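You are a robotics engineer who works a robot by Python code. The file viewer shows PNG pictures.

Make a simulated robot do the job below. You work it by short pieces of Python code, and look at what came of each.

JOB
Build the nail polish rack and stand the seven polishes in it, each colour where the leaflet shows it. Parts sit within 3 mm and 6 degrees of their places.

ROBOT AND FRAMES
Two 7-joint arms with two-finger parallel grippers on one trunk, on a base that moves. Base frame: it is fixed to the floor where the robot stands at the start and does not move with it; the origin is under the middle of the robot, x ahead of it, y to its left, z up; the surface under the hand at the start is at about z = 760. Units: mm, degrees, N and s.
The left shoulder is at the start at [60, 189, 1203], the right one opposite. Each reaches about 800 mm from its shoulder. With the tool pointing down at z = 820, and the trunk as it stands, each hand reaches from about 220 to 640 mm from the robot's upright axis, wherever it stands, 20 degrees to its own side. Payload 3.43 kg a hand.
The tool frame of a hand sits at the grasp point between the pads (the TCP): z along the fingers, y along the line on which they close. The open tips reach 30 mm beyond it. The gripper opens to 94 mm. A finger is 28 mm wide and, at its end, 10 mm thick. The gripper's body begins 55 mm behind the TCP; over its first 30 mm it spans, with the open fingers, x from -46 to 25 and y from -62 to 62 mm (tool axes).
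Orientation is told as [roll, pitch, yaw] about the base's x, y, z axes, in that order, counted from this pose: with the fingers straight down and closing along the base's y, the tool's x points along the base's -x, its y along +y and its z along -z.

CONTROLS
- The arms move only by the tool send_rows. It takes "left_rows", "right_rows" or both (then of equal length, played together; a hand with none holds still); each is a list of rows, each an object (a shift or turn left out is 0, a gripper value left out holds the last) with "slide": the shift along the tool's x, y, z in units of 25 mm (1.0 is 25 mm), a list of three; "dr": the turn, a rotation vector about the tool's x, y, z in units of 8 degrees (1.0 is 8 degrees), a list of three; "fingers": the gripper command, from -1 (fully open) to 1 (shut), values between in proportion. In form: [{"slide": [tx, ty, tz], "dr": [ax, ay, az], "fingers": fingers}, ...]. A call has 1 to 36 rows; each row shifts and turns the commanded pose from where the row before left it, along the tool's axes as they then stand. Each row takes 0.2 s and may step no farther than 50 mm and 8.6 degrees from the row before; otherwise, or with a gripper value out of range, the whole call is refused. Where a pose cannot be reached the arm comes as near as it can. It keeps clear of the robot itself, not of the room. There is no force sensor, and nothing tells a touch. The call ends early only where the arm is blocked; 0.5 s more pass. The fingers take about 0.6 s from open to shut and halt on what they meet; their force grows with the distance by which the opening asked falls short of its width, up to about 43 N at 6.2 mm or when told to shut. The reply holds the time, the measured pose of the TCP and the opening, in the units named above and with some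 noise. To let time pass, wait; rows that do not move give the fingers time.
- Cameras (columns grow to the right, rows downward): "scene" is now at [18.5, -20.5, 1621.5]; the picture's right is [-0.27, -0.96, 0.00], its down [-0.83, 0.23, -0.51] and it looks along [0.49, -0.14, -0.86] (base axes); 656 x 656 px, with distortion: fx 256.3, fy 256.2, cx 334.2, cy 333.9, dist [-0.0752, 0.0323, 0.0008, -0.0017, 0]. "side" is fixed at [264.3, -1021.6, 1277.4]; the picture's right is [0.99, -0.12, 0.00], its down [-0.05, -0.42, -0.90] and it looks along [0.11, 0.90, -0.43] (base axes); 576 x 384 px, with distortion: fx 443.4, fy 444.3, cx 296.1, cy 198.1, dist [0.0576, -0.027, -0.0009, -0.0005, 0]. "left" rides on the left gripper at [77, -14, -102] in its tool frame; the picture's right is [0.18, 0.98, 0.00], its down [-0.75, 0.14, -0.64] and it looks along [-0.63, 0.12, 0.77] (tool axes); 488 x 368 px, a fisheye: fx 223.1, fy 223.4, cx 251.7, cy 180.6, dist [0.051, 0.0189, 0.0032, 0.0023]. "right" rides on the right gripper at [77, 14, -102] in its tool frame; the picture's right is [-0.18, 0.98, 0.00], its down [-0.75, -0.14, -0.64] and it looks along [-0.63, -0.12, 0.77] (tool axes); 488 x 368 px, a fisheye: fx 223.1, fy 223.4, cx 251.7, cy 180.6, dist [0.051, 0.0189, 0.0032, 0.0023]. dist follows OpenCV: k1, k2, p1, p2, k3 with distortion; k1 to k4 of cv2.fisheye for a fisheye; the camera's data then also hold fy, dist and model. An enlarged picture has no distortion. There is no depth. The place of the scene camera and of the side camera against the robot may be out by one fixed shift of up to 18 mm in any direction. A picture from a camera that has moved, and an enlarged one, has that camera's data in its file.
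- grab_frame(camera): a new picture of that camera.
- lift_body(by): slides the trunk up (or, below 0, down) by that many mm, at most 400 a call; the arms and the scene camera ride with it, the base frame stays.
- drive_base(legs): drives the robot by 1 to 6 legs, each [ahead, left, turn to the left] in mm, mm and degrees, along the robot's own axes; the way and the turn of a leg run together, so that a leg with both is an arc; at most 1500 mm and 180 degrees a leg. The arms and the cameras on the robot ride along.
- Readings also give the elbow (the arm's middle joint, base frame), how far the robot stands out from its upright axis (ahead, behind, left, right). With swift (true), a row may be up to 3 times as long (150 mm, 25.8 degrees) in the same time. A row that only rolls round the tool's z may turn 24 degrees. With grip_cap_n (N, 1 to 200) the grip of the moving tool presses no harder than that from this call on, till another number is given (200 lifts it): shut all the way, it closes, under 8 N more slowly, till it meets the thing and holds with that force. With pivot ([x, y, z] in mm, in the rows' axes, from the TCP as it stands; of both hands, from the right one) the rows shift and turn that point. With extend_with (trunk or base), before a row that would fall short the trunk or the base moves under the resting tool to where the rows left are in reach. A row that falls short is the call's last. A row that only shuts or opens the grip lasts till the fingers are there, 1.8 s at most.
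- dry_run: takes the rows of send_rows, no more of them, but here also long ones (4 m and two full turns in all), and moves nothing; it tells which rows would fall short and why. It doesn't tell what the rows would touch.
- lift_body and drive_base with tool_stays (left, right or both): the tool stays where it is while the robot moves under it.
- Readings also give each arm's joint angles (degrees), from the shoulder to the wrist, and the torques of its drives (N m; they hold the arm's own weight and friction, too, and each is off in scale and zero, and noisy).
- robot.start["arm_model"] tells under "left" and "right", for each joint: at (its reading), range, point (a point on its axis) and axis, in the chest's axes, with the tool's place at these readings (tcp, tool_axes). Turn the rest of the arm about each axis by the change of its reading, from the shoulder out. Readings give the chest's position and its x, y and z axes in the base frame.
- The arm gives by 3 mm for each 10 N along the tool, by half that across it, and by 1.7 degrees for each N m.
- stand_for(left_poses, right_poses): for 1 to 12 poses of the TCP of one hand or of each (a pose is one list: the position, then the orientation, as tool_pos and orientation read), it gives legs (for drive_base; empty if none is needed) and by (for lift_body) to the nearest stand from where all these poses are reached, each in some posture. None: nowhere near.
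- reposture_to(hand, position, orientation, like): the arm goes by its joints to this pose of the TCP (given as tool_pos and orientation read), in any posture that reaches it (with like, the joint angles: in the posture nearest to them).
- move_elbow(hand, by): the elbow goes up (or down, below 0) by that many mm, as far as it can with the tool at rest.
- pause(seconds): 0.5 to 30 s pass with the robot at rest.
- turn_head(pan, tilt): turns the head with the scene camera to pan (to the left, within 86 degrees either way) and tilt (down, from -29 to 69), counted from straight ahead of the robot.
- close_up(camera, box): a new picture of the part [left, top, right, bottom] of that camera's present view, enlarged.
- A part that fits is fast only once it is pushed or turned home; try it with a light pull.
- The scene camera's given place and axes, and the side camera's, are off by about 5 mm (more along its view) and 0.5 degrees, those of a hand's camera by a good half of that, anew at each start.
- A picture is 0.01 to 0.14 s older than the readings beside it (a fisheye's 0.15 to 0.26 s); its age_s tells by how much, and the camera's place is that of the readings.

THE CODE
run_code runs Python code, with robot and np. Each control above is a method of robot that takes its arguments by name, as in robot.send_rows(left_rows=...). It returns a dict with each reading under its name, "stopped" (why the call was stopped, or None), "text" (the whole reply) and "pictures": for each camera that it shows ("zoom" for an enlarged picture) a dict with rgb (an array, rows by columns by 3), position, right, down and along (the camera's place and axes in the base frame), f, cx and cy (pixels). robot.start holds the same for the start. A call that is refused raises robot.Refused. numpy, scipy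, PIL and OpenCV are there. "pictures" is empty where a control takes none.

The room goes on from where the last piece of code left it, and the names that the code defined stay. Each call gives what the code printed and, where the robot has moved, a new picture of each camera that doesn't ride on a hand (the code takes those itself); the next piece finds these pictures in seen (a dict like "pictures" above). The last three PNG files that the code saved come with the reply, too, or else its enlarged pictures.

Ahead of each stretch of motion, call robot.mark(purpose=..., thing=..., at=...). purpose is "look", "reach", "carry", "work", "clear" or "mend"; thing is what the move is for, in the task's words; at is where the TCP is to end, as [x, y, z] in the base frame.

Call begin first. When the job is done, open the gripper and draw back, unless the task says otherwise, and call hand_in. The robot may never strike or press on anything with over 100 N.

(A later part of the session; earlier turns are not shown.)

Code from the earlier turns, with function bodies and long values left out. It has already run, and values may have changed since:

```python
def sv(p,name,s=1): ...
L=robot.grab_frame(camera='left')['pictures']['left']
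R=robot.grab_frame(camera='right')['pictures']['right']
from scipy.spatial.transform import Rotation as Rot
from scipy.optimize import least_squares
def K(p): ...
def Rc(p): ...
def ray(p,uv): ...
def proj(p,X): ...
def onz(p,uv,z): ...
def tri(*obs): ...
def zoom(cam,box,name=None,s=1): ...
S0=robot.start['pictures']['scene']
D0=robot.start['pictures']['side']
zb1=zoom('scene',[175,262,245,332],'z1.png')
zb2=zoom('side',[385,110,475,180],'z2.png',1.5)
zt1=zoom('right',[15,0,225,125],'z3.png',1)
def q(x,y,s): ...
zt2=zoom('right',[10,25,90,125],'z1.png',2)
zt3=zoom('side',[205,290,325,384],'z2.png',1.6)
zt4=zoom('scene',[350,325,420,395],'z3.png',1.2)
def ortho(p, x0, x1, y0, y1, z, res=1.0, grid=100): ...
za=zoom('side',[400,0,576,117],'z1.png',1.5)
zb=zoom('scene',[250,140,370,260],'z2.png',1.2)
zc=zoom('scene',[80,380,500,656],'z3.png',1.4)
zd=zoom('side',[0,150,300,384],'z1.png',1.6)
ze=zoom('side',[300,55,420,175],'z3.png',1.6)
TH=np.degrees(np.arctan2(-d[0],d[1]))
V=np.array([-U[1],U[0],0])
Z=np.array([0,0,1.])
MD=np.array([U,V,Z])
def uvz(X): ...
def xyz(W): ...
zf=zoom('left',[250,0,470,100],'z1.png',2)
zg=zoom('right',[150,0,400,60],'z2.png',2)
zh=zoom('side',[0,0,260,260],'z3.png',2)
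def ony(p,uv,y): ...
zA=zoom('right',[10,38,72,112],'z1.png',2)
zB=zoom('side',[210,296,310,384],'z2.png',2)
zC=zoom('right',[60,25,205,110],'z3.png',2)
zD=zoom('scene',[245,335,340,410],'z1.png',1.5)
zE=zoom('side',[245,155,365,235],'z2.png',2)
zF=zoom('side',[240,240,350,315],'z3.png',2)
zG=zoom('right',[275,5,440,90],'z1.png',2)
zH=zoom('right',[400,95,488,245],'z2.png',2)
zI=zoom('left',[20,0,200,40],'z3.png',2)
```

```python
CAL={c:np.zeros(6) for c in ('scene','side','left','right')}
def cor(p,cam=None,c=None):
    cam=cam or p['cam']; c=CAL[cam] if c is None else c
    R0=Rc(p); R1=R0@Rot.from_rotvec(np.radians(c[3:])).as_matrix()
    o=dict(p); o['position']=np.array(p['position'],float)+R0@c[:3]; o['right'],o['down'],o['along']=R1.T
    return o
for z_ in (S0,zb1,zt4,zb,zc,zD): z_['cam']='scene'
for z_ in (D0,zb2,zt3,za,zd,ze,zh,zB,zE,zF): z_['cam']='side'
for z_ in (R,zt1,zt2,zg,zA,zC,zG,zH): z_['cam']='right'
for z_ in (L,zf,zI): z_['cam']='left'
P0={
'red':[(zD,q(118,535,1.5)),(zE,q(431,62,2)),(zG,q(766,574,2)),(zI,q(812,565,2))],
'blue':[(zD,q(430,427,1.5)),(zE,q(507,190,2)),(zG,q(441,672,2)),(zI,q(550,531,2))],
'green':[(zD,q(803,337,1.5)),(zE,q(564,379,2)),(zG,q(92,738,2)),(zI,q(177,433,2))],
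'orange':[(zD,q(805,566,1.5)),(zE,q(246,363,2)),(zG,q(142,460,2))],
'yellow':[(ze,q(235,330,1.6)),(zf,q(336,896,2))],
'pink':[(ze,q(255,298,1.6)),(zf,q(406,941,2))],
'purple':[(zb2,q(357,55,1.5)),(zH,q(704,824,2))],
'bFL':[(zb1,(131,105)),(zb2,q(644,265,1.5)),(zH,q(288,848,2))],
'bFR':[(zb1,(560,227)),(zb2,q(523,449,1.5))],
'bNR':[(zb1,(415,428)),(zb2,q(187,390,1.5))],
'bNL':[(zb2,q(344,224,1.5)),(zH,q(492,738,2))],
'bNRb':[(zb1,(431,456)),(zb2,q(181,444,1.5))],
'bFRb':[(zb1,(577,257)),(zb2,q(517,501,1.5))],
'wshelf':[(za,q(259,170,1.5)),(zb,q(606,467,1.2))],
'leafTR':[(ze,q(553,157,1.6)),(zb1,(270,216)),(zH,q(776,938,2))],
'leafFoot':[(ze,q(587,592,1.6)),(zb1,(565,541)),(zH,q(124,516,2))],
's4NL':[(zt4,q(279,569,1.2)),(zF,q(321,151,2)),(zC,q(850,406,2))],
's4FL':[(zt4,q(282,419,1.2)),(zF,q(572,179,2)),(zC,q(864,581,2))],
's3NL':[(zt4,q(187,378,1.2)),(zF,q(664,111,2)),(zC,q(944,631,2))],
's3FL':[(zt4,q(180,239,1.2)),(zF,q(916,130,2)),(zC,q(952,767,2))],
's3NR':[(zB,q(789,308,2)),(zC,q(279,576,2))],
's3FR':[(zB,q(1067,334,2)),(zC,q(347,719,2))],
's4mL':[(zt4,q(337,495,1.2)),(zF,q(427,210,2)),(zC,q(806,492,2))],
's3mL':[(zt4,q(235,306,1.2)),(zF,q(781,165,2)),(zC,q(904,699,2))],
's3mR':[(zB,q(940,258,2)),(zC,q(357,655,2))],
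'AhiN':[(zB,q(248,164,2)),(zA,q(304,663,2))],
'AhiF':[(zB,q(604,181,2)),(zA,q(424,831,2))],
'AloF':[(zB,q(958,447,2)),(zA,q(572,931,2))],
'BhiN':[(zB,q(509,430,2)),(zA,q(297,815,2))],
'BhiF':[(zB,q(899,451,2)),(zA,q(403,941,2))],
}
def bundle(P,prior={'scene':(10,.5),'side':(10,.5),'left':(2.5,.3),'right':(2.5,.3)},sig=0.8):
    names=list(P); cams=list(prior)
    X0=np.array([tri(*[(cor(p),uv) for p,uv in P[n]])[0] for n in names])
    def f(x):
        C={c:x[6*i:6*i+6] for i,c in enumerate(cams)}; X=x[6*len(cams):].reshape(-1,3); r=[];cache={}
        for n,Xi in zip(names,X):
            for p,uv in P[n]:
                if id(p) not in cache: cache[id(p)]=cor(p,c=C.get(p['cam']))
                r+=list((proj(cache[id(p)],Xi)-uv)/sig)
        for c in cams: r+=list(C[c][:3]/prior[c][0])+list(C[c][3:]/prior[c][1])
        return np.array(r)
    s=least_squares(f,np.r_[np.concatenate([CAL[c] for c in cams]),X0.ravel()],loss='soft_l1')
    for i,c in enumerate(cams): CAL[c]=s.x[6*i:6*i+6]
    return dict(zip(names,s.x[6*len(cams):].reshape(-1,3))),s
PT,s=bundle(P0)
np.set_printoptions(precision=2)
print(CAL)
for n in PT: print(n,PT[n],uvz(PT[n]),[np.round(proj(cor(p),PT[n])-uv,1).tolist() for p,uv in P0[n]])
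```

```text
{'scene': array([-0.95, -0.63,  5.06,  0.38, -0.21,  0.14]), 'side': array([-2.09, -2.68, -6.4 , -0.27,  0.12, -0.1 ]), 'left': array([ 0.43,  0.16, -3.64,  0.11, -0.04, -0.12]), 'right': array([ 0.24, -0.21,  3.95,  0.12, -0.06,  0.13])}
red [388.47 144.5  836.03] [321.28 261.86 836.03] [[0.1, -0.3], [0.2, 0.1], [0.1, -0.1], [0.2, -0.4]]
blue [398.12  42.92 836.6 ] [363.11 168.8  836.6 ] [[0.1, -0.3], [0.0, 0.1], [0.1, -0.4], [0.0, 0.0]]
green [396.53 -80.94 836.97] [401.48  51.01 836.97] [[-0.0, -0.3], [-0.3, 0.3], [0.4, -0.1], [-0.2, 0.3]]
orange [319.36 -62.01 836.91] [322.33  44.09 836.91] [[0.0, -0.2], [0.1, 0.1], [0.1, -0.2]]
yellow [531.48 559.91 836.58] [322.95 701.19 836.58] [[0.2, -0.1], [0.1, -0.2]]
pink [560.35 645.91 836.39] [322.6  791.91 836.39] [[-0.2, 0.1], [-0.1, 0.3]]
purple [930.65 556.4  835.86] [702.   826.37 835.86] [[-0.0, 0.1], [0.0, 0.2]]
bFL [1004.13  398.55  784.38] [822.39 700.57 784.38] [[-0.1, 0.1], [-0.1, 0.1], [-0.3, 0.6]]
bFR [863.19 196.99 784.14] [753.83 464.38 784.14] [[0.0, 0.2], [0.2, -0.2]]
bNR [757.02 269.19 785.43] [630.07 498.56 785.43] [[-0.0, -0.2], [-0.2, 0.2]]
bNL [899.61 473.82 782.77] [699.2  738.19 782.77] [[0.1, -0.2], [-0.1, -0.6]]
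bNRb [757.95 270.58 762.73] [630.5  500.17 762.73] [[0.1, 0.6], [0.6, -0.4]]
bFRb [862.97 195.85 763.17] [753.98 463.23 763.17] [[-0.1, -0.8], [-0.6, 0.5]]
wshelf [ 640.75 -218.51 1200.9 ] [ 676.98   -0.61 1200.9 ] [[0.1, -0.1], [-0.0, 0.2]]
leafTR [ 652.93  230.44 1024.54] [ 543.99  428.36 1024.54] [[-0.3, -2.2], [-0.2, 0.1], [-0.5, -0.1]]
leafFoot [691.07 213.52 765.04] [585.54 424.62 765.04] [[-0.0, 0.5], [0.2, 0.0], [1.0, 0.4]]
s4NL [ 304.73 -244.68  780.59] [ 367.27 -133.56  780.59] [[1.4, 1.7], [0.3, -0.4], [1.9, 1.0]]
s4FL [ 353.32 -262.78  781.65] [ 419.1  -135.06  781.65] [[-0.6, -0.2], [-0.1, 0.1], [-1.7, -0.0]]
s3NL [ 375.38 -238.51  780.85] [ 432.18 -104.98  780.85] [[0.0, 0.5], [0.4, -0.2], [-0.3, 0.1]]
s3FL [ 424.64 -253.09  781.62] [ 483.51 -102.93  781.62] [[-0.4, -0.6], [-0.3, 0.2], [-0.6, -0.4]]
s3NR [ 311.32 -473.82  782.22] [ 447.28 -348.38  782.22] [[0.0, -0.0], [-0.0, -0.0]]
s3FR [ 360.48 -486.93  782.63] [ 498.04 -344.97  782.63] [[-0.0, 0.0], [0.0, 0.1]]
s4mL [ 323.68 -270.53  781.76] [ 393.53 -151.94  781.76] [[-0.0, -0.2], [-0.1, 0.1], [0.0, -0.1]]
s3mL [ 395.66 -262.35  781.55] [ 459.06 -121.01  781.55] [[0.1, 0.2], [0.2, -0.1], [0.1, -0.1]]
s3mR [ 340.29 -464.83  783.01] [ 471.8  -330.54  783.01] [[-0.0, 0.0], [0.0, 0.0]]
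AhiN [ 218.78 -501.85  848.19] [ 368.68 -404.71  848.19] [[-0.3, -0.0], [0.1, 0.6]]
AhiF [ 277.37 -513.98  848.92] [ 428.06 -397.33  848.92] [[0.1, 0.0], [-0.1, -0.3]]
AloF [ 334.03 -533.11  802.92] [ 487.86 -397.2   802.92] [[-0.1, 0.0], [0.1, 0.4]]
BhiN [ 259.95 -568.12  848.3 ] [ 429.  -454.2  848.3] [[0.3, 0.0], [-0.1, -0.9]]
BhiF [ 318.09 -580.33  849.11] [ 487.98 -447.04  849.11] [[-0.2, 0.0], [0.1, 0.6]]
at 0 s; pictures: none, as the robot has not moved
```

```python
def onplane(p,uv,P,n):
    d=np.atleast_2d(ray(p,uv)); o=np.array(p['position'],float)
    t=((np.array(P)-o)@n)/(d@n); X=o+d*t[:,None]
    return X if len(X)>1 else X[0]
c=cor(zB)
print('A near face');print(uvz(onplane(c,[q(*p_,2) for p_ in [(248,164),(367,179),(361,77),(371,68),(443,78),(450,87),(457,192),(591,211),(273,470),(392,549),(510,568),(951,478),(948,574),(826,360)]],PT['AhiN'],V)))
print('B near face');print(uvz(onplane(c,[q(*p_,2) for p_ in [(160,596),(168,690),(286,711),(282,611),(276,513),(367,523),(378,627),(519,650),(509,430),(654,448),(650,343),(748,352),(754,465),(890,487)]],PT['BhiN'],V)))
print('thick',uvz(onz(c,[q(248,164,2),q(262,134,2),q(591,211,2),q(604,181,2),q(509,430,2),q(521,394,2),q(890,487,2),q(899,451,2)],848.6)))
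print('holder',uvz(onplane(c,[q(431,520,2),q(497,528,2),q(431,580,2)],PT['AhiN']-6*V,V)))
c=cor(zF)
print('mortise',uvz(onz(c,[q(*p_,2) for p_ in [(390,193),(473,201),(466,227),(380,217),(741,150),(825,155),(823,180),(736,174)]],781.6)))
print('holes4',uvz(onz(c,[q(*p_,2) for p_ in [(297,316),(470,316),(384,268),(384,365),(233,459),(413,459),(160,617),(352,617)]],781.6)))
print('holes3',uvz(onz(c,[q(*p_,2) for p_ in [(661,335),(834,337),(628,482),(809,484),(590,641),(783,645)]],781.6)))
X=onz(c,q(384,268,2),781.6); print('hole depth',uvz(onplane(c,q(388,310,2),X,V)))
c=cor(zb1)
SL=onz(c,[(129,148),(140,150),(495,252),(506,254),(413,380),(398,377)],784.5); print('slots',uvz(SL))
c=cor(zb2)
print('slots side',uvz(onz(c,[q(*p_,1.5) for p_ in [(391,241),(579,266),(577,272),(388,246),(263,385),(471,418),(468,425),(260,391)]],784.5)))
c=cor(zE); n_=PT['green']-c['position']; n_[2]=0; n_/=np.linalg.norm(n_)
B=onplane(c,[q(*p_,2) for p_ in [(536,379),(592,379),(531,512),(595,512),(504,545),(621,545),(503,630),(621,630),(500,650),(624,650)]],PT['green'],n_)
print('bottle',[(round(np.linalg.norm(B[i]-B[i+1]),1),round(B[i][2],1)) for i in range(0,10,2)])
```

```text
A near face
[[ 368.79 -404.71  848.19]
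 [ 389.54 -404.71  848.68]
 [ 389.74 -404.71  869.77]
 [ 391.57 -404.71  871.91]
 [ 403.78 -404.71  871.92]
 [ 404.88 -404.71  870.28]
 [ 405.04 -404.71  848.7 ]
 [ 427.88 -404.71  848.8 ]
 [ 368.52 -404.71  780.96]
 [ 389.36 -404.71  766.98]
 [ 410.74 -404.71  767.05]
 [ 488.17 -404.71  803.3 ]
 [ 487.85 -404.71  781.92]
 [ 467.08 -404.71  824.66]]
B near face
[[ 368.83 -454.2   801.49]
 [ 368.5  -454.2   780.87]
 [ 388.65 -454.2   780.72]
 [ 389.46 -454.2   802.68]
 [ 389.89 -454.2   823.49]
 [ 404.89 -454.2   824.49]
 [ 405.45 -454.2   802.69]
 [ 428.67 -454.2   802.82]
 [ 428.91 -454.2   848.29]
 [ 451.73 -454.2   849.23]
 [ 451.62 -454.2   869.79]
 [ 466.63 -454.2   870.91]
 [ 467.26 -454.2   848.96]
 [ 488.14 -454.2   848.82]]
thick [[ 368.99 -405.16  848.6 ]
 [ 368.64 -397.51  848.6 ]
 [ 427.81 -404.48  848.6 ]
 [ 427.91 -396.98  848.6 ]
 [ 429.02 -454.5   848.6 ]
 [ 428.61 -446.81  848.6 ]
 [ 488.09 -453.97  848.6 ]
 [ 487.92 -446.5   848.6 ]]
holder [[ 399.12 -410.71  781.56]
 [ 410.88 -410.71  782.17]
 [ 398.42 -410.71  767.66]]
mortise [[ 384.91 -147.3   781.6 ]
 [ 401.63 -146.66  781.6 ]
 [ 402.37 -155.88  781.6 ]
 [ 385.05 -155.98  781.6 ]
 [ 450.19 -117.43  781.6 ]
 [ 467.02 -115.73  781.6 ]
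 [ 468.07 -124.83  781.6 ]
 [ 450.75 -126.29  781.6 ]]
holes4 [[ 377.88 -191.9   781.6 ]
 [ 409.98 -185.08  781.6 ]
 [ 390.11 -172.92  781.6 ]
 [ 397.88 -203.83  781.6 ]
 [ 378.22 -237.6   781.6 ]
 [ 410.06 -230.84  781.6 ]
 [ 378.17 -283.45  781.6 ]
 [ 410.47 -276.6   781.6 ]]
holes3 [[ 446.61 -183.63  781.6 ]
 [ 478.63 -177.49  781.6 ]
 [ 449.45 -229.44  781.6 ]
 [ 481.35 -223.27  781.6 ]
 [ 451.84 -274.4   781.6 ]
 [ 484.27 -268.61  781.6 ]]
hole depth [ 390.75 -172.92  771.96]
slots [[793.58 691.06 784.5 ]
 [792.55 685.13 784.5 ]
 [736.38 491.31 784.5 ]
 [735.41 485.69 784.5 ]
 [657.83 508.05 784.5 ]
 [659.2  515.5  784.5 ]]
slots side [[717.82 711.44 784.5 ]
 [794.96 693.01 784.5 ]
 [793.35 684.42 784.5 ]
 [716.18 703.95 784.5 ]
 [659.47 513.54 784.5 ]
 [736.77 492.97 784.5 ]
 [735.12 484.93 784.5 ]
 [658.19 506.36 784.5 ]]
bottle [(np.float64(13.8), np.float64(837.1)), (np.float64(16.1), np.float64(800.2)), (np.float64(29.5), np.float64(790.8)), (np.float64(30.0), np.float64(766.5)), (np.float64(31.6), np.float64(760.7))]
at 0 s; pictures: none, as the robot has not moved
```

```python
AM=robot.start['arm_model']
def fk(h,qd):
    m=AM[h]; Rr=np.eye(3); t=np.zeros(3); pts=[]; axs=[]
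    for i in range(7):
        p=np.array(m['point'][i]); a=np.array(m['axis'][i]); a=a/np.linalg.norm(a)
        pts.append(Rr@p+t); axs.append(Rr@a)
        Ri=Rot.from_rotvec(a*np.radians(qd[i]-m['at'][i])).as_matrix()
        t=Rr@(p-Ri@p)+t; Rr=Rr@Ri
    return Rr@np.array(m['tcp'])+t, Rr@np.array(m['tool_axes']).T, np.array(pts), np.array(axs)
for h in ('left','right'):
    p,Rt,pts,axs=fk(h,np.zeros(7)); print(h,p,'\n',Rt,'\n',pts,'\n',axs)
r=robot.dry_run(right_rows=[{'slide':[4,-10,4],'dr':[0,0,2]}]); print(r['text']); print(r.keys())
r=robot.stand_for(left_poses=[[870,330,850,0,0,-35]]); print(r['text'])
```

```text
left [ 56.67 188.06 793.6 ] 
 [[ 1. -0. -0.]
 [ 0.  1. -0.]
 [ 0.  0.  1.]] 
 [[ 58.2  188.4  -99.4 ]
 [ 58.01 188.41   0.6 ]
 [ 57.78 188.32 159.35]
 [ 92.17 188.18 318.16]
 [ 57.38 188.24 404.61]
 [ 57.05 188.12 588.6 ]
 [ 57.   188.07 658.6 ]] 
 [[-0. -0.  1.]
 [ 0.  1.  0.]
 [ 0.  1.  0.]
 [ 0.  1.  0.]
 [ 0.  0. -1.]
 [-0.  1.  0.]
 [ 0.  0. -1.]]
right [  56.66 -189.64  793.42] 
 [[ 1.  0. -0.]
 [-0.  1. -0.]
 [ 0.  0.  1.]] 
 [[  58.2  -189.3   -99.6 ]
 [  58.01 -189.3     0.4 ]
 [  57.71 -189.42  159.16]
 [  92.16 -189.44  318.  ]
 [  57.35 -189.51  404.42]
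 [  57.03 -189.59  588.42]
 [  56.97 -189.54  658.42]] 
 [[ 0.  0. -1.]
 [ 0.  1.  0.]
 [ 0.  1.  0.]
 [ 0.  1.  0.]
 [-0. -0.  1.]
 [ 0.  1.  0.]
 [-0. -0.  1.]]
every row is in reach
dict_keys(['stopped', 'text', 'every row is in reach', 'pictures'])
legs: [[300.0, 75.0, 0.0], [0.0, 0.0, -15.0]]
by: -100.0
at 0 s; pictures: scene, side
```

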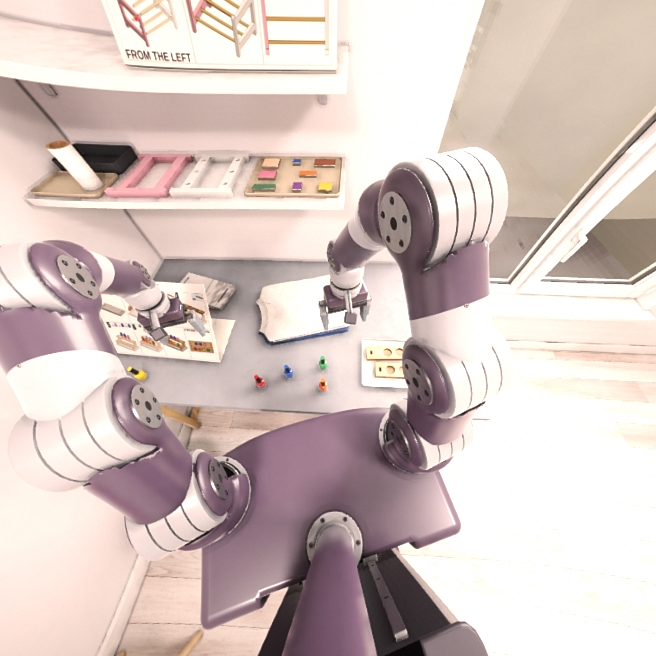

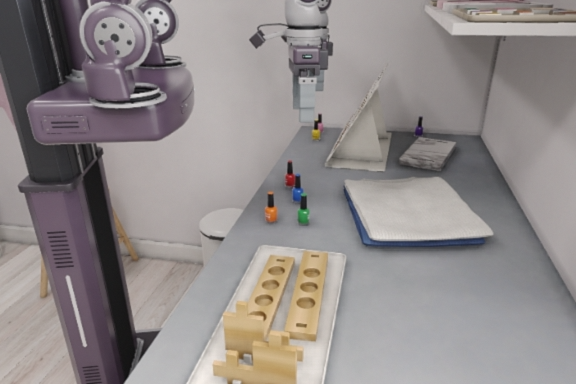

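```python
rad=np.radians; deg=np.degrees
def Rz(a): return Rot.from_euler('z',a,degrees=True).as_matrix()
def Ry(a): return Rot.from_euler('y',a,degrees=True).as_matrix()
def Rx(a): return Rot.from_euler('x',a,degrees=True).as_matrix()
RD=np.diag([-1.,1,-1])
def ori(yaw,tilt=0,roll=0):   # desk frame; tilt>0: fingers point away from the camera side
    return Rz(yaw)@Rx(roll)@Ry(-tilt)@RD
LIM=np.array(AM['left']['range'])
l1=158.8; l2=np.hypot(34.4,158.8); a2=deg(np.arctan2(34.4,158.8)); l3=np.hypot(35,270.4); a3=deg(np.arctan2(-35,270.4))
def ik(h,stand,P,Rt,phis=np.arange(60,200,2.5),marg=2):
    # stand=(u,v,heading,dz) in the desk frame
    sg=1 if h=='left' else -1
    Rb=Rz(stand[2]); O=np.array([stand[0],stand[1],1203.3+stand[3]])
    S=O+Rb@np.array([60.5,189*sg,0.5]); W=np.array(P)-205*Rt[:,2]
    d=Rb.T@(W-S); az=deg(np.arctan2(d[1],d[0])); r=np.hypot(d[0],d[1]); zz=d[2]
    Ra=Rb@Rz(az); e=Ra[:,0]; out=[]
    for ph in phis:
        er=r-l3*np.sin(rad(ph+a3)); ez=zz-l3*np.cos(rad(ph+a3)); D=np.hypot(er,ez)
        cg=(D*D-l1*l1-l2*l2)/(2*l1*l2)
        if abs(cg)>1: continue
        g=np.arccos(cg); j3=deg(g)-a2
        j2=deg(np.arctan2(er,ez)-np.arctan2(l2*np.sin(g),l1+l2*np.cos(g))); j4=ph-j2-j3
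        Rf=Ra@Ry(ph); M=Rf.T@Rt
        j6=deg(np.arccos(np.clip(M[2,2],-1,1))); a5=deg(np.arctan2(M[1,2],M[0,2]))
        if abs(a5)>100: a5=(a5+360)%360-180; j6=-j6
        N=(Rz(a5)@Ry(j6)).T@M; a7=deg(np.arctan2(N[1,0],N[0,0]))
        qq=np.array([az*sg,j2,j3,j4,-sg*a5,j6,-sg*a7])
        if np.any(qq<LIM[:,0]+marg) or np.any(qq>LIM[:,1]-marg): continue
        p3=S+l1*(e*np.sin(rad(j2))+Z*np.cos(rad(j2))); p4=S+e*er+Z*ez
        out.append((ph,qq,np.array([S,p3,p4,W-184*Rf[:,2],W])))
    return out
def spheres(h,P,Rt,pts,gap=30):
    sg=1 if h=='left' else -1; s=[]
    for (i,j,r0,r1) in [(0,1,62,60),(1,2,60,62),(2,3,55,42),(3,4,42,36)]:
        for t in np.linspace(0,1,9): s.append(np.r_[pts[i]*(1-t)+pts[j]*t,r0+(r1-r0)*t])
    s.append(np.r_[pts[4],47])
    T=[(0,0,zz,36) for zz in (-180,-155,-130)]+[(x,y,zz,14) for x in (-32,11) for y in (-48,0,48) for zz in (-69,-100)]+[(86,-14*sg,-112,22),(72,-12*sg,-135,8),(50,-8*sg,-130,10)]+[(x,y*(gap/2+8),zz,8) for x in (-6,6) for y in (-1,1) for zz in (22,0,-25)]
    T=np.array(T,float); return np.r_[np.array(s),np.c_[P+T[:,:3]@Rt.T,T[:,3]]]
def dbox(X,lo,hi): return np.linalg.norm(np.maximum(np.maximum(np.array(lo)-X,X-np.array(hi)),0),axis=1)
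def dleaf(X):
    sh=np.clip((X[:,1]-428)/438,0,1)*13
    p=np.c_[X[:,0]-sh,X[:,2]]; poly=np.array([(392,762),(542,1027),(549,1025),(545,975),(586,762)],float); dd=[]; ins=np.ones(len(p),bool)
    for i in range(len(poly)):
        a,b=poly[i],poly[(i+1)%len(poly)]; t=np.clip((p-a)@(b-a)/((b-a)@(b-a)),0,1); dd.append(np.linalg.norm(p-a-t[:,None]*(b-a),axis=1))
        ins&=((b-a)[0]*(p-a)[:,1]-(b-a)[1]*(p-a)[:,0])<=0
    d2=np.where(ins,0,np.min(dd,axis=0)); dv=np.maximum(424-X[:,1],0)
    return np.hypot(d2,dv)
def clear(sp):
    X,r=sp[:,:3],sp[:,3]
    return dict(shelf=min((dbox(X,(673,-3,1198),(1000,900,1300))-r).min(),(dbox(X,(690,20,1198),(1000,900,1900))-r).min()),leaf=(dleaf(X)-r).min(),wall=min((872-X[:,1]-r).min(),(918-X[:,0]-r).min()),desk=(np.where(X[:,0]>200,X[:,2]-762,999)-r).min())
def report(h,stand,P,Rt,name='',gap=30,show=True):
    sol=ik(h,stand,np.array(P,float),Rt); res=[]
    for ph,qq,pts in sol:
        c=clear(spheres(h,np.array(P,float),Rt,pts,gap)); res.append((ph,qq,c,pts))
    if show:
        if not res: print(name,h,'UNREACHABLE')
        for k in sorted({0,len(res)//2,len(res)-1}) if res else []:
            ph,qq,c,pts=res[k]; print(name,h,'phi',ph,np.round(qq).astype(int),{a:int(b) for a,b in c.items()},'elbow z',int(pts[2][2]))
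    return res
# check against the start
for h in ('left','right'):
    print(ik(h,(0,0,-TH,0),uvz(robot.start[h+'_tool_pos']),ori(-TH),phis=[sum(robot.start[h+'_joint angles'][1:4])])[0][1],robot.start[h+'_joint angles'])
RC=np.array([726.4,600.4,784.]); RY=-16.15
def rk(b,a,z): return RC+Rz(RY)@np.array([b,a,z],float)
st=(230,370,0,0)
for tilt in (0,15,25):
    print('tilt',tilt)
    report('left',st,rk(15,105,62),ori(RY,tilt),'Lside'); report('left',st,rk(15,105,90),ori(RY,tilt),'Lside up')
    report('right',st,rk(15,-105,62),ori(RY,tilt),'Rside'); report('right',st,rk(15,-105,90),ori(RY,tilt),'Rside up')
```

```text
[ 13.16  30.52  18.59  87.39  -0.    43.5  -13.16] [13.4, 30.7, 17.1, 88.7, 0.0, 43.4, -13.4]
[ -7.1   13.27  15.32 116.01   0.    35.4    7.1 ] [-7.0, 13.6, 13.9, 117.1, 0.0, 35.4, 7.0]
tilt 0
Lside left phi 127.5 [ 16  58  57  12   0  53 -32] {'shelf': 13, 'leaf': 98, 'wall': 89, 'desk': 54} elbow z 1187
Lside left phi 137.5 [ 16  60  38  40   0  43 -32] {'shelf': -16, 'leaf': 102, 'wall': 89, 'desk': 54} elbow z 1226
Lside left phi 145.0 [ 16  74   2  69   0  35 -32] {'shelf': -37, 'leaf': 102, 'wall': 89, 'desk': 54} elbow z 1252
Lside up left phi 127.5 [ 16  52  58  18   0  53 -32] {'shelf': -8, 'leaf': 106, 'wall': 89, 'desk': 82} elbow z 1215
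Lside up left phi 135.0 [ 16  54  42  39   0  45 -32] {'shelf': -27, 'leaf': 106, 'wall': 89, 'desk': 82} elbow z 1245
Lside up left phi 142.5 [ 16  65  12  65   0  38 -32] {'shelf': -41, 'leaf': 106, 'wall': 89, 'desk': 82} elbow z 1272
Rside right phi 127.5 [-37  67  39  21   0  52  53] {'shelf': 39, 'leaf': 58, 'wall': 148, 'desk': 54} elbow z 1187
Rside right phi 132.5 [-37  69  27  36   0  48  53] {'shelf': 26, 'leaf': 58, 'wall': 148, 'desk': 54} elbow z 1207
Rside right phi 137.5 [-37  77   5  56   0  43  53] {'shelf': 14, 'leaf': 58, 'wall': 148, 'desk': 54} elbow z 1226
Rside up right phi 127.5 [-37  62  39  27   0  52  53] {'shelf': 19, 'leaf': 61, 'wall': 148, 'desk': 82} elbow z 1215
Rside up right phi 132.5 [-37  65  25  42   0  48  53] {'shelf': 9, 'leaf': 61, 'wall': 148, 'desk': 82} elbow z 1235
Rside up right phi 137.5 [-37  79  -8  67   0  43  53] {'shelf': 0, 'leaf': 61, 'wall': 148, 'desk': 82} elbow z 1254
tilt 15
Lside left phi 130.0 [ 20  47  79   4  14  39 -46] {'shelf': 43, 'leaf': 72, 'wall': 104, 'desk': 53} elbow z 1191
Lside left phi 142.5 [ 20  48  57  38  20  27 -53] {'shelf': 11, 'leaf': 72, 'wall': 104, 'desk': 53} elbow z 1237
Lside left phi 155.0 [ 20  68   7  81  35  15 -69] {'shelf': -21, 'leaf': 72, 'wall': 104, 'desk': 53} elbow z 1274
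Lside up left phi 127.5 [ 20  41  82   5  13  41 -45] {'shelf': 28, 'leaf': 78, 'wall': 104, 'desk': 81} elbow z 1208
Lside up left phi 140.0 [ 20  42  60  38  18  29 -51] {'shelf': 2, 'leaf': 78, 'wall': 104, 'desk': 81} elbow z 1256
Lside up left phi 152.5 [ 20  60  14  79  30  17 -64] {'shelf': -26, 'leaf': 78, 'wall': 104, 'desk': 81} elbow z 1295
Rside right phi 127.5 [-42  59  59   9 -18  46  70] {'shelf': 76, 'leaf': 28, 'wall': 166, 'desk': 53} elbow z 1180
Rside right phi 137.5 [-42  60  41  37 -22  36  75] {'shelf': 56, 'leaf': 28, 'wall': 166, 'desk': 53} elbow z 1219
Rside right phi 145.0 [-42  70  12  63 -26  29  80] {'shelf': 41, 'leaf': 28, 'wall': 166, 'desk': 53} elbow z 1245
Rside up right phi 125.0 [-42  53  63   9 -17  48  68] {'shelf': 61, 'leaf': 33, 'wall': 166, 'desk': 81} elbow z 1198
Rside up right phi 135.0 [-42  54  45  36 -21  39  73] {'shelf': 45, 'leaf': 33, 'wall': 166, 'desk': 81} elbow z 1238
Rside up right phi 145.0 [-42  71   1  73 -26  29  80] {'shelf': 29, 'leaf': 33, 'wall': 166, 'desk': 81} elbow z 1273
tilt 25
Lside left phi 135.0 [ 22  42  85   8  33  29 -65] {'shelf': 62, 'leaf': 56, 'wall': 100, 'desk': 53} elbow z 1198
Lside left phi 147.5 [ 22  44  62  41  52  20 -86] {'shelf': 31, 'leaf': 56, 'wall': 100, 'desk': 53} elbow z 1241
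Lside left phi 160.0 [  22   62   17   81   90   15 -126] {'shelf': -1, 'leaf': 56, 'wall': 100, 'desk': 53} elbow z 1273
Lside up left phi 132.5 [ 22  35  88   9  31  31 -63] {'shelf': 48, 'leaf': 61, 'wall': 100, 'desk': 81} elbow z 1216
Lside up left phi 147.5 [ 22  40  59  49  52  20 -86] {'shelf': 18, 'leaf': 61, 'wall': 100, 'desk': 81} elbow z 1269
Lside up left phi 160.0 [  22   64    3   92   90   15 -126] {'shelf': -9, 'leaf': 61, 'wall': 100, 'desk': 81} elbow z 1301
Rside right phi 130.0 [-45  56  66   8 -33  42  85] {'shelf': 101, 'leaf': 11, 'wall': 177, 'desk': 53} elbow z 1178
Rside right phi 140.0 [-45  57  48  35 -41  34  94] {'shelf': 82, 'leaf': 11, 'wall': 177, 'desk': 53} elbow z 1216
Rside right phi 150.0 [-45  71   9  70 -53  28 109] {'shelf': 63, 'leaf': 11, 'wall': 177, 'desk': 53} elbow z 1248
Rside up right phi 127.5 [-45  50  70   8 -32  44  83] {'shelf': 87, 'leaf': 17, 'wall': 177, 'desk': 81} elbow z 1196
Rside up right phi 140.0 [-45  52  46  42 -41  34  94] {'shelf': 69, 'leaf': 17, 'wall': 177, 'desk': 81} elbow z 1244
Rside up right phi 150.0 [-45  75  -8  83 -53  28 109] {'shelf': 53, 'leaf': 17, 'wall': 177, 'desk': 81} elbow z 1276
at 0 s; pictures: none, as the robot has not moved
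```

```python
import time,itertools
def score(h,st,Ps,Rt,gap=30):
    worst=1e9;best=1e9;wid=1e9
    for P in Ps:
        sol=ik(h,st,P,Rt,marg=3)
        if len(sol)<2: return (-99,-99,0)
        cs=[min(clear(spheres(h,P,Rt,sol[k][2],gap)).values()) for k in sorted({0,len(sol)//2,len(sol)-1})]
        worst=min(worst,min(cs)); best=min(best,max(cs)); wid=min(wid,sol[-1][0]-sol[0][0])
    return (worst,best,wid)
t0=time.time()
tasks={'Lside':('left',[rk(15,105,60),rk(15,105,84)],[('t',t,ori(RY,t)) for t in (15,20,25,30)],25),
'Rside':('right',[rk(15,-105,60),rk(15,-105,84)],[('t',t,ori(RY,t)) for t in (0,5,10,15)],25),
'low':('left',[rk(-31,0,54),rk(-31,0,82)],[('t',t,ori(RY+90,t)) for t in (0,10,20,30)],60),
'up':('right',[rk(31,0,100),rk(31,0,128)],[('t',t,ori(RY+90,t)) for t in (25,35,45,55)],60)}
res=[]
for st in itertools.product((200,250),(340,400),(0,15),(-40,-120)):
    row=[]
    for n,(h,Ps,Os,gap) in tasks.items():
        sc=[(score(h,st,Ps,o[2],gap),o[1]) for o in Os]; b=max(sc,key=lambda s:s[0][0]+0.3*s[0][1]); row.append((n,b[1],*[int(x) for x in b[0]]))
    print(st,row)
print(time.time()-t0)
```

```text
(200, 340, 0, -40) [('Lside', 30, 25, 49, 22), ('Rside', 10, 37, 37, 2), ('low', 30, 11, 45, 25), ('up', 55, 39, 67, 15)]
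(200, 340, 0, -120) [('Lside', 25, 31, 51, 25), ('Rside', 15, 27, 27, 2), ('low', 30, 32, 45, 25), ('up', 55, 50, 64, 15)]
(200, 340, 15, -40) [('Lside', 25, 37, 51, 17), ('Rside', 15, 27, 27, 20), ('low', 20, 31, 45, 22), ('up', 55, 6, 58, 20)]
(200, 340, 15, -120) [('Lside', 15, 39, 51, 7), ('Rside', 10, 33, 37, 10), ('low', 10, 38, 45, 10), ('up', 55, 20, 57, 22)]
(200, 400, 0, -40) [('Lside', 30, 16, 49, 25), ('Rside', 10, 33, 37, 15), ('low', 30, 16, 45, 25), ('up', 55, 24, 55, 17)]
(200, 400, 0, -120) [('Lside', 25, 28, 51, 27), ('Rside', 5, 38, 42, 2), ('low', 30, 33, 45, 20), ('up', 55, 37, 60, 20)]
(200, 400, 15, -40) [('Lside', 25, 35, 51, 20), ('Rside', 15, 22, 27, 25), ('low', 30, 33, 45, 17), ('up', 55, -8, 57, 25)]
(200, 400, 15, -120) [('Lside', 20, 33, 51, 20), ('Rside', 10, 28, 37, 17), ('low', 20, 41, 45, 12), ('up', 55, 11, 54, 25)]
(250, 340, 0, -40) [('Lside', 30, 8, 49, 25), ('Rside', 10, 27, 37, 12), ('low', 30, -13, 45, 22), ('up', 55, 4, 63, 20)]
(250, 340, 0, -120) [('Lside', 30, 24, 49, 25), ('Rside', 10, 36, 37, 7), ('low', 30, 10, 45, 22), ('up', 55, 24, 61, 22)]
(250, 340, 15, -40) [('Lside', 30, 26, 49, 25), ('Rside', 15, 19, 27, 25), ('low', 30, 11, 45, 25), ('up', 55, -21, 49, 27)]
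(250, 340, 15, -120) [('Lside', 25, 31, 51, 25), ('Rside', 15, 27, 27, 17), ('low', 30, 32, 45, 22), ('up', 55, -3, 66, 27)]
(250, 400, 0, -40) [('Lside', 30, -3, 49, 22), ('Rside', 15, 25, 27, 25), ('low', 30, -13, 45, 25), ('up', 55, -3, 55, 22)]
(250, 400, 0, -120) [('Lside', 30, 16, 49, 25), ('Rside', 10, 26, 37, 15), ('low', 30, 9, 45, 22), ('up', 45, 8, 62, 22)]
(250, 400, 15, -40) [('Lside', 30, 17, 49, 25), ('Rside', 15, 6, 27, 25), ('low', 30, 16, 45, 25), ('up', 55, -30, 35, 25)]
(250, 400, 15, -120) [('Lside', 25, 29, 51, 27), ('Rside', 15, 23, 27, 25), ('low', 30, 33, 45, 17), ('up', 55, -14, 48, 22)]
3.098456859588623
at 0 s; pictures: none, as the robot has not moved
```

```python
def selfclear(st,sp):
    X=(sp[:,:3]-np.array([st[0],st[1],1203.3+st[3]]))@Rz(st[2]); r=sp[:,3]
    X=X[20:];r=r[20:]
    d=np.minimum(dbox(X,(-105,-240,-170),(125,240,-100)),dbox(X,(-105,-130,-170),(160,130,-100)))-r
    for sg in (1,-1): d=np.minimum(d,dbox(X,(30,189*sg-30,-100),(90,189*sg+30,30))-35-r)
    return d.min()
SA=np.array([428.2,-401.0,781.]); SB=np.array([428.4,-450.5,781.])
def rng(h,st,P,Rt):
    sol=ik(h,st,np.array(P,float),Rt,marg=4)
    if not sol: return None
    k=len(sol)//2
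    return (sol[0][0],sol[-1][0],np.round(sol[k][1]).astype(int).tolist(),int(selfclear(st,spheres(h,np.array(P,float),Rt,sol[k][2]))))
for st in [(60,-330,0,-120),(60,-400,0,-120),(30,-300,0,-120),(60,-400,10,-120),(60,-250,-10,-120),(60,-350,0,0)]:
    print(st)
    for n,h,P,Rt in [('L A flip','left',SA+[-15,0,60],ori(180,20)),('R B','right',SB+[15,0,60],ori(0,10)),('L B','left',SB+[15,0,60],ori(0,20)),('R A flip','right',SA+[-15,0,60],ori(180,10))]:
        print('  ',n,rng(h,st,P,Rt),rng(h,st,P+[0,0,120],Rt))
rs=[robot.grab_frame(camera='side') for i in range(4)]
print(rs[0].keys()); print(rs[0]['text'])
```

```text
(60, -330, 0, -120)
   L A flip (np.float64(147.5), np.float64(147.5), [-36, 48, 11, 89, 15, 50, -156], 172) None
   R B (np.float64(150.0), np.float64(172.5), [-13, 9, 51, 103, -17, 8, 30], 97) (np.float64(140.0), np.float64(147.5), [-13, 1, 28, 116, -5, 25, 18], 117)
   L B (np.float64(132.5), np.float64(155.0), [-51, 20, 58, 68, -36, 27, 82], 82) (np.float64(120.0), np.float64(137.5), [-51, 7, 50, 74, -25, 40, 68], 95)
   R A flip (np.float64(140.0), np.float64(162.5), [-20, 12, 56, 84, 6, 37, -165], 135) (np.float64(140.0), np.float64(142.5), [-20, 18, 12, 113, 5, 47, -164], 167)
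(60, -400, 0, -120)
   L A flip (np.float64(147.5), np.float64(155.0), [-28, 38, 22, 92, 13, 46, -163], 172) None
   R B (np.float64(145.0), np.float64(167.5), [-26, 9, 55, 94, -18, 14, 43], 97) (np.float64(135.0), np.float64(145.0), [-26, -2, 40, 102, -8, 31, 33], 117)
   L B (np.float64(140.0), np.float64(165.0), [-43, 11, 60, 81, -48, 19, 88], 82) (np.float64(130.0), np.float64(145.0), [-43, 1, 45, 92, -28, 31, 66], 95)
   R A flip (np.float64(140.0), np.float64(157.5), [-30, 19, 49, 81, 8, 39, -157], 145) (np.float64(140.0), np.float64(140.0), [-30, 26, 4, 110, 7, 49, -155], 167)
(30, -300, 0, -120)
   L A flip None None
   R B (np.float64(145.0), np.float64(167.5), [-7, 9, 54, 94, -5, 13, 12], 127) (np.float64(135.0), np.float64(145.0), [-7, -2, 39, 102, -2, 30, 9], 144)
   L B (np.float64(122.5), np.float64(147.5), [-50, 25, 63, 47, -27, 35, 71], 116) (np.float64(120.0), np.float64(132.5), [-50, 20, 37, 70, -23, 42, 66], 126)
   R A flip None None
(60, -400, 10, -120)
   L A flip None None
   R B (np.float64(152.5), np.float64(175.0), [-16, 10, 48, 107, -36, 7, 62], 86) (np.float64(140.0), np.float64(150.0), [-16, -2, 32, 116, -10, 26, 35], 108)
   L B (np.float64(135.0), np.float64(160.0), [-51, 15, 61, 72, -38, 21, 75], 67) (np.float64(120.0), np.float64(140.0), [-51, -1, 58, 73, -22, 37, 57], 81)
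   R A flip (np.float64(140.0), np.float64(165.0), [-21, 10, 58, 84, 9, 36, -157], 131) (np.float64(140.0), np.float64(142.5), [-21, 15, 16, 112, 7, 46, -155], 154)
(60, -250, -10, -120)
   L A flip (np.float64(145.0), np.float64(145.0), [-35, 55, 1, 89, 18, 51, -149], 185) None
   R B (np.float64(145.0), np.float64(167.5), [-9, 10, 54, 94, 1, 13, -1], 125) (np.float64(135.0), np.float64(145.0), [-9, -1, 39, 102, 0, 30, -1], 142)
   L B (np.float64(122.5), np.float64(150.0), [-50, 25, 60, 53, -30, 36, 83], 119) (np.float64(122.5), np.float64(132.5), [-50, 17, 41, 70, -25, 45, 76], 129)
   R A flip None None
(60, -350, 0, 0)
   L A flip (np.float64(147.5), np.float64(160.0), [-33, 55, 34, 66, 16, 43, -160], 160) (np.float64(147.5), np.float64(150.0), [-33, 49, 7, 94, 15, 48, -158], 172)
   R B (np.float64(162.5), np.float64(187.5), [-17, 31, 57, 86, 33, -5, -16], 131) (np.float64(147.5), np.float64(172.5), [-17, 7, 55, 98, -16, 11, 32], 97)
   L B (np.float64(145.0), np.float64(170.0), [-49, 38, 61, 58, -59, 17, 105], 89) (np.float64(135.0), np.float64(157.5), [-49, 17, 58, 72, -39, 24, 84], 82)
   R A flip (np.float64(152.5), np.float64(167.5), [-23, 30, 69, 62, 8, 29, -164], 124) (np.float64(140.0), np.float64(162.5), [-23, 15, 53, 85, 6, 37, -163], 140)
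dict_keys(['stopped', 'text', 'taken', 'pictures'])
taken
at 0 s; pictures: none, as the robot has not moved
```

```python
c=cor(zt2); print(uvz(onz(c,[q(0,267,2),q(160,492,2),q(485,975,2),q(0,175,2),q(975,390,2)],762)))
zl=zoom('scene',[150,395,230,450],'z1.png',1.2)
print(uvz(onz(cor(zf,'left'),[q(20,0,2),q(0,220,2)],250)), onz(cor(zf,'left'),[q(20,0,2),q(0,220,2)],250), onz(cor(zf,'left'),[q(20,0,2),q(0,220,2)],100))
c=cor(zI)
for zz in (150,250): print(zz,onz(c,[q(625,0,2),q(645,110,2),q(650,0,2),q(673,132,2),q(952,372,2),q(975,378,2)],zz))
c=cor(zG); print(onz(c,[q(326,0,2),q(318,80,2),q(293,145,2)],250))
```

```text
[[ 265.18 -528.12  762.  ]
 [ 327.73 -524.35  762.  ]
 [ 583.87 -523.87  762.  ]
 [ 241.02 -503.18  762.  ]
 [ 239.17 -115.66  762.  ]]
[[-81.68 193.25 250.  ]
 [ 24.43 230.98 250.  ]] [[-15.12 209.26 250.  ]
 [ 97.49 210.82 250.  ]] [[-85.01 198.4  100.  ]
 [ 46.46 200.22 100.  ]]
150 [[  21.18 -244.58  150.  ]
 [  71.44 -245.85  150.  ]
 [  17.08 -222.53  150.  ]
 [  78.06 -223.21  150.  ]
 [ 169.57   41.27  150.  ]
 [ 168.91   67.12  150.  ]]
250 [[  59.45 -192.48  250.  ]
 [ 104.66 -193.62  250.  ]
 [  55.76 -172.64  250.  ]
 [ 110.61 -173.26  250.  ]
 [ 192.93   64.66  250.  ]
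 [ 192.34   87.91  250.  ]]
[[119.15 187.91 250.  ]
 [153.01 186.83 250.  ]
 [180.02 172.74 250.  ]]
at 0 s; pictures: z1.png
```

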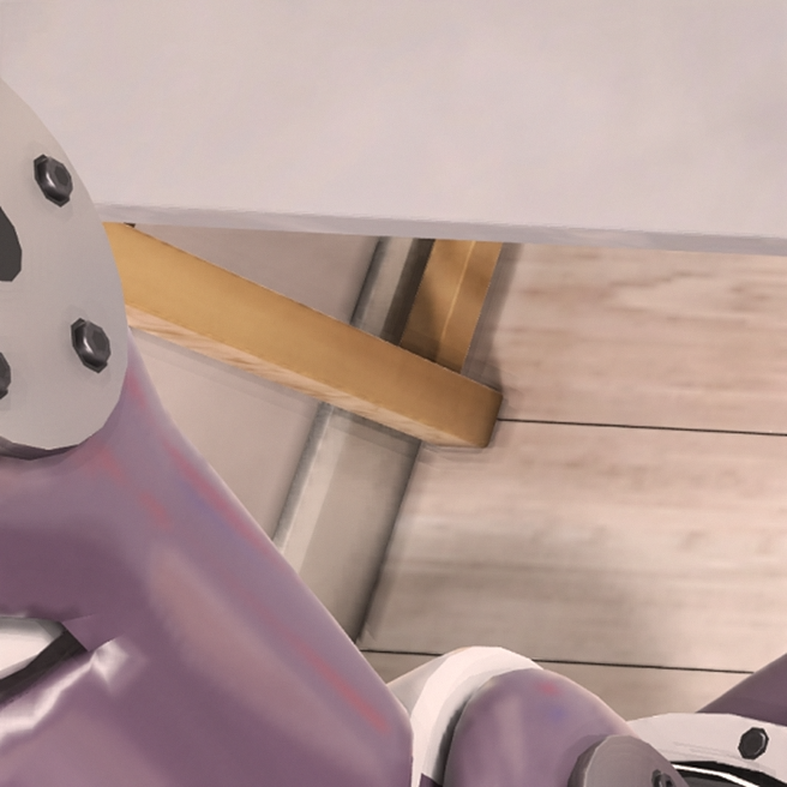

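```python
def baseclear(st):
    out={}
    obs={'legR':[(258,-454),(308,-454),(258,-504),(308,-504),(500,-460)],'pedal':[(-108,551),(-16,551)],'bin':[(-55+122*np.cos(a),715+122*np.sin(a)) for a in np.arange(0,6.28,.2)],'legL':[(258,815),(308,815)]}
    for n,o in obs.items():
        X=(np.c_[np.array(o,float),np.zeros(len(o))]-np.array([st[0],st[1],0]))@Rz(st[2]); out[n]=int(dbox(X,(-230,-205,-1),(215,205,1)).min())
    cs=np.array([[-90,110,0],[-90,-110,0]])@Rz(st[2]).T; out['col']=int(238-(st[0]+cs[:,0]).max())
    return out
def rng(h,st,P,Rt):
    sol=ik(h,st,np.array(P,float),Rt,marg=4)
    if not sol: return None
    k=len(sol)//2
    return (float(sol[0][0]),float(sol[-1][0]),np.round(sol[k][1]).astype(int).tolist(),int(selfclear(st,spheres(h,np.array(P,float),Rt,sol[k][2]))))
for st in [(10,-400,0,0),(0,-330,-15,0),(20,-280,-20,0),(60,-200,-25,0),(60,-200,0,0),(10,-300,0,0)]:
    print(st,baseclear(st))
    for n,h,P,Rt in [('L A flip','left',SA+[-12,0,50],ori(180,20)),('R B','right',SB+[12,0,50],ori(0,10)),('L B','left',SB+[12,0,50],ori(0,20)),('R A flip','right',SA+[-12,0,50],ori(180,10))]:
        print('  ',n,rng(h,st,P,Rt),rng(h,st,P+[0,0,80],Rt))
```

```text
(10, -400, 0, 0) {'legR': 33, 'pedal': 746, 'bin': 788, 'legL': 1010, 'col': 318}
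   L A flip (150.0, 155.0, [-25, 63, 25, 65, 11, 46, -165], 178) (150.0, 150.0, [-25, 56, 12, 82, 11, 49, -164], 193)
   R B (150.0, 175.0, [-23, 36, 61, 66, -25, 9, 47], 138) (145.0, 167.5, [-23, 24, 54, 80, -16, 14, 38], 140)
   L B (145.0, 170.0, [-39, 39, 63, 55, -62, 14, 98], 123) (140.0, 165.0, [-39, 25, 60, 67, -47, 17, 83], 131)
   R A flip (140.0, 162.5, [-26, 47, 51, 55, 7, 37, -160], 158) (140.0, 155.0, [-26, 34, 49, 65, 7, 42, -159], 155)
(0, -330, -15, 0) {'legR': 66, 'pedal': 626, 'bin': 673, 'legL': 967, 'col': 296}
   L A flip (147.5, 157.5, [-17, 58, 35, 60, 15, 46, -160], 182) (147.5, 152.5, [-17, 49, 24, 77, 14, 48, -159], 187)
   R B (140.0, 165.0, [-26, 39, 64, 49, -6, 18, 17], 138) (135.0, 160.0, [-26, 25, 62, 61, -5, 23, 16], 134)
   L B (145.0, 170.0, [-33, 41, 60, 57, -60, 17, 105], 138) (140.0, 162.5, [-33, 27, 57, 68, -48, 20, 92], 138)
   R A flip (140.0, 152.5, [-31, 56, 40, 51, 4, 42, -167], 152) (140.0, 150.0, [-31, 46, 32, 67, 4, 45, -167], 177)
(20, -280, -20, 0) {'legR': 68, 'pedal': 559, 'bin': 605, 'legL': 905, 'col': 264}
   L A flip (147.5, 157.5, [-19, 56, 39, 58, 18, 45, -156], 176) (147.5, 152.5, [-19, 46, 29, 75, 17, 47, -155], 182)
   R B (142.5, 167.5, [-24, 38, 63, 54, -3, 15, 7], 139) (137.5, 162.5, [-24, 25, 59, 66, -2, 20, 6], 136)
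   L B (142.5, 167.5, [-35, 42, 61, 52, -52, 21, 103], 129) (137.5, 162.5, [-35, 27, 59, 64, -43, 24, 94], 136)
   R A flip None None
(60, -200, -25, 0) {'legR': 71, 'pedal': 470, 'bin': 510, 'legL': 798, 'col': 213}
   L A flip (145.0, 155.0, [-25, 57, 39, 54, 22, 45, -147], 164) (145.0, 150.0, [-25, 47, 31, 70, 21, 48, -146], 179)
   R B (147.5, 172.5, [-17, 37, 61, 62, 8, 10, -16], 142) (142.5, 165.0, [-17, 24, 55, 75, 5, 15, -13], 142)
   L B (135.0, 160.0, [-41, 47, 60, 41, -39, 30, 100], 107) (127.5, 155.0, [-41, 32, 61, 50, -34, 34, 94], 138)
   R A flip None None
(60, -200, 0, 0) {'legR': 49, 'pedal': 546, 'bin': 588, 'legL': 810, 'col': 268}
   L A flip None None
   R B (165.0, 190.0, [12, 33, 58, 87, -16, -8, 4], 138) (155.0, 180.0, [12, 13, 61, 94, 38, 3, -50], 125)
   L B (127.5, 142.5, [-60, 67, 39, 29, -29, 38, 82], 42) (122.5, 140.0, [-60, 52, 40, 40, -27, 41, 80], 61)
   R A flip None None
(10, -300, 0, 0) {'legR': 33, 'pedal': 646, 'bin': 688, 'legL': 910, 'col': 318}
   L A flip None None
   R B (155.0, 180.0, [-7, 34, 61, 73, -24, 3, 30], 142) (147.5, 172.5, [-7, 18, 60, 82, -6, 10, 13], 135)
   L B (135.0, 155.0, [-49, 52, 53, 39, -36, 26, 80], 90) (125.0, 150.0, [-49, 35, 62, 40, -29, 32, 72], 125)
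   R A flip None None
at 0 s; pictures: none, as the robot has not moved
```

```python
LAST={'r':robot.start}
def stand_now(r=None):
    r=r or LAST['r']; x,y,hd=r['robot x, y, heading']; p=uvz([x,y,0])
    return (p[0],p[1],hd-TH,r['chest position'][2]-1203.3)
def pose(h,r=None):
    r=r or LAST['r']; o=r[h+'_orientation']
    return uvz(r[h+'_tool_pos']), MD@Rot.from_euler('xyz',o,degrees=True).as_matrix()@RD
def leg(a,b):
    dth=b[2]-a[2]; d=Rz(-a[2]-dth/2)@np.array([b[0]-a[0],b[1]-a[1],0]); k=np.sinc(rad(dth)/2/np.pi)
    return [float(d[0]/k),float(d[1]/k),float(dth)]
CMD={}
def sync(hs=('left','right')):
    for h in hs: CMD[h]=pose(h)
def show(r=None):
    r=r or LAST['r']
    print('t',r['t'],'stopped',r['stopped'],'stand',np.round(stand_now(r),1))
    for h in ('left','right'):
        P,Rt=pose(h,r); j=r[h+'_joint angles']; s=''
        if h in CMD: s=' err %s rot %s'%(np.round(P-CMD[h][0],1),np.round(deg(Rot.from_matrix(Rt@CMD[h][1].T).as_rotvec()),2))
        print(' ',h,np.round(P,1),'gap',r[h+'_finger_gap'],'j',j,'phi',round(sum(j[1:4]),1),s)
def mark(purpose,thing,P): robot.mark(purpose=purpose,thing=thing,at=[float(round(x,1)) for x in xyz(P)])
T1=(35,-235,-22,0)
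mark('reach','side panels',SA+[-12,0,50])
lg=leg(stand_now(),T1); print(lg)
LAST['r']=robot.drive_base(legs=[lg]); sync(); show(); print(LAST['r']['text']); print(LAST['r']['pictures'].keys())
```

```text
[42.61409681187092, -238.99460605596988, -40.77852115104841]
t 2.7 stopped None stand [  34.8 -233.3  -22.1   -1.3]
  left [ 592.6 -149.8 1041.7] gap 93.8 j [13.3, 30.7, 17.1, 88.7, 0.0, 43.5, -13.4] phi 136.5  err [0. 0. 0.] rot [0. 0. 0.]
  right [ 337.  -519.  1076.7] gap 94.0 j [-7.0, 13.6, 13.8, 117.0, 0.0, 35.5, 7.0] phi 144.4  err [0. 0. 0.] rot [0. 0. 0.]
t: 2.7
left_tool_pos: [512.8, -332.6, 1041.7]
left_orientation: [0.0, 0.1, -41.0]
left_finger_gap: 93.8
left_joint angles: [13.3, 30.7, 17.1, 88.7, 0.0, 43.5, -13.4]
left_joint torques: [0.54, -20.64, -9.1, -5.01, 0.06, 0.04, -0.1]
left_elbow: [323.6, -233.2, 1419.2]
right_tool_pos: [152.0, -599.9, 1076.7]
right_orientation: [-0.1, 0.1, -41.0]
right_finger_gap: 94.0
right_joint angles: [-7.0, 13.6, 13.8, 117.0, 0.0, 35.5, 7.0]
right_joint torques: [0.75, -7.31, -7.0, -5.97, 0.01, 0.01, -0.04]
right_elbow: [-4.0, -494.6, 1481.2]
trunk travel left (down, up): [-775.0, 215.0]
robot x, y, heading: [-42.2, -232.1, -40.9]
stands out: [533.0, 248.0, 351.0, 263.0]
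chest position: [-40.7, -234.4, 1202.0]
chest axes: [[0.7552, -0.6555, -0.0018], [0.6555, 0.7552, 0.0002], [0.0012, -0.0013, 1.0]]
head pan, tilt: [-15.6, 59.2]
dict_keys([])
at 3 s; pictures: scene, side
```

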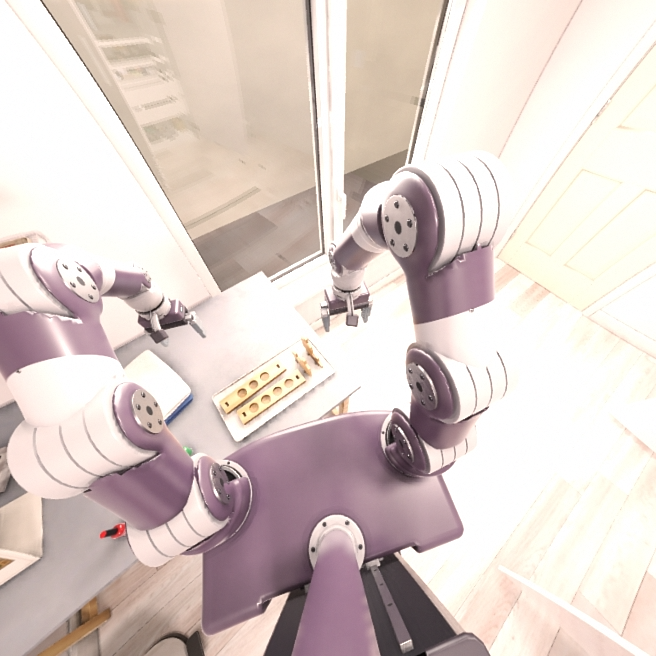

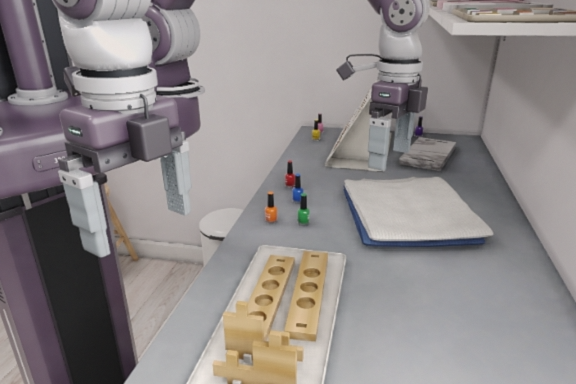

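```python
def dcam(p,c=None):   # corrected camera, in the desk frame
    o=cor(p,c=c); o['position']=uvz(o['position'])
    for k in ('right','down','along'): o[k]=uvz(o[k])
    return o
def grab(cam):
    p=robot.grab_frame(camera=cam)['pictures'][cam]; p['cam']=cam; return p
def look(cam,pts,pad=8,name=None,s=1.5,full=None,minw=None):
    f=full or grab(cam); uv=np.atleast_2d(proj(dcam(f),pts)); H,W=f['rgb'].shape[:2]
    lo=uv.min(0)-pad; hi=uv.max(0)+pad
    box=[max(0,min(lo[0],W-20)),max(0,min(lo[1],H-20)),min(W,max(hi[0],20)),min(H,max(hi[1],20))]
    z=zoom(cam,box); z['cam']=cam
    if cam in('left','right'): z['tool']=pose(cam); z['gap']=LAST['r'][cam+'_finger_gap']
    z['t']=LAST['r']['t']; z['tools']={h:pose(h)+(LAST['r'][h+'_finger_gap'],) for h in ('left','right')}
    if name: sv(z,name,s)
    return z
def corners(c,d): return np.array([np.array(c)+np.array(s_)*d for s_ in itertools.product((-1,1),repeat=3)])
sides_box=corners((428,-426,818),(62,30,55))
k1s=look('scene',sides_box,3,'z1.png',1.5); k1r=look('right',sides_box,3,'z2.png',2); k1l=look('left',sides_box,3,'z3.png',2)
k1s2=look('scene',corners((430,-240,775),(70,135,10)),2)
k1l2=look('left',corners((430,-240,775),(70,135,10)),2)
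k1r2=look('right',corners((430,-240,775),(70,135,10)),2)
```

```text
at 3 s; pictures: z1.png, z2.png, z3.png
```

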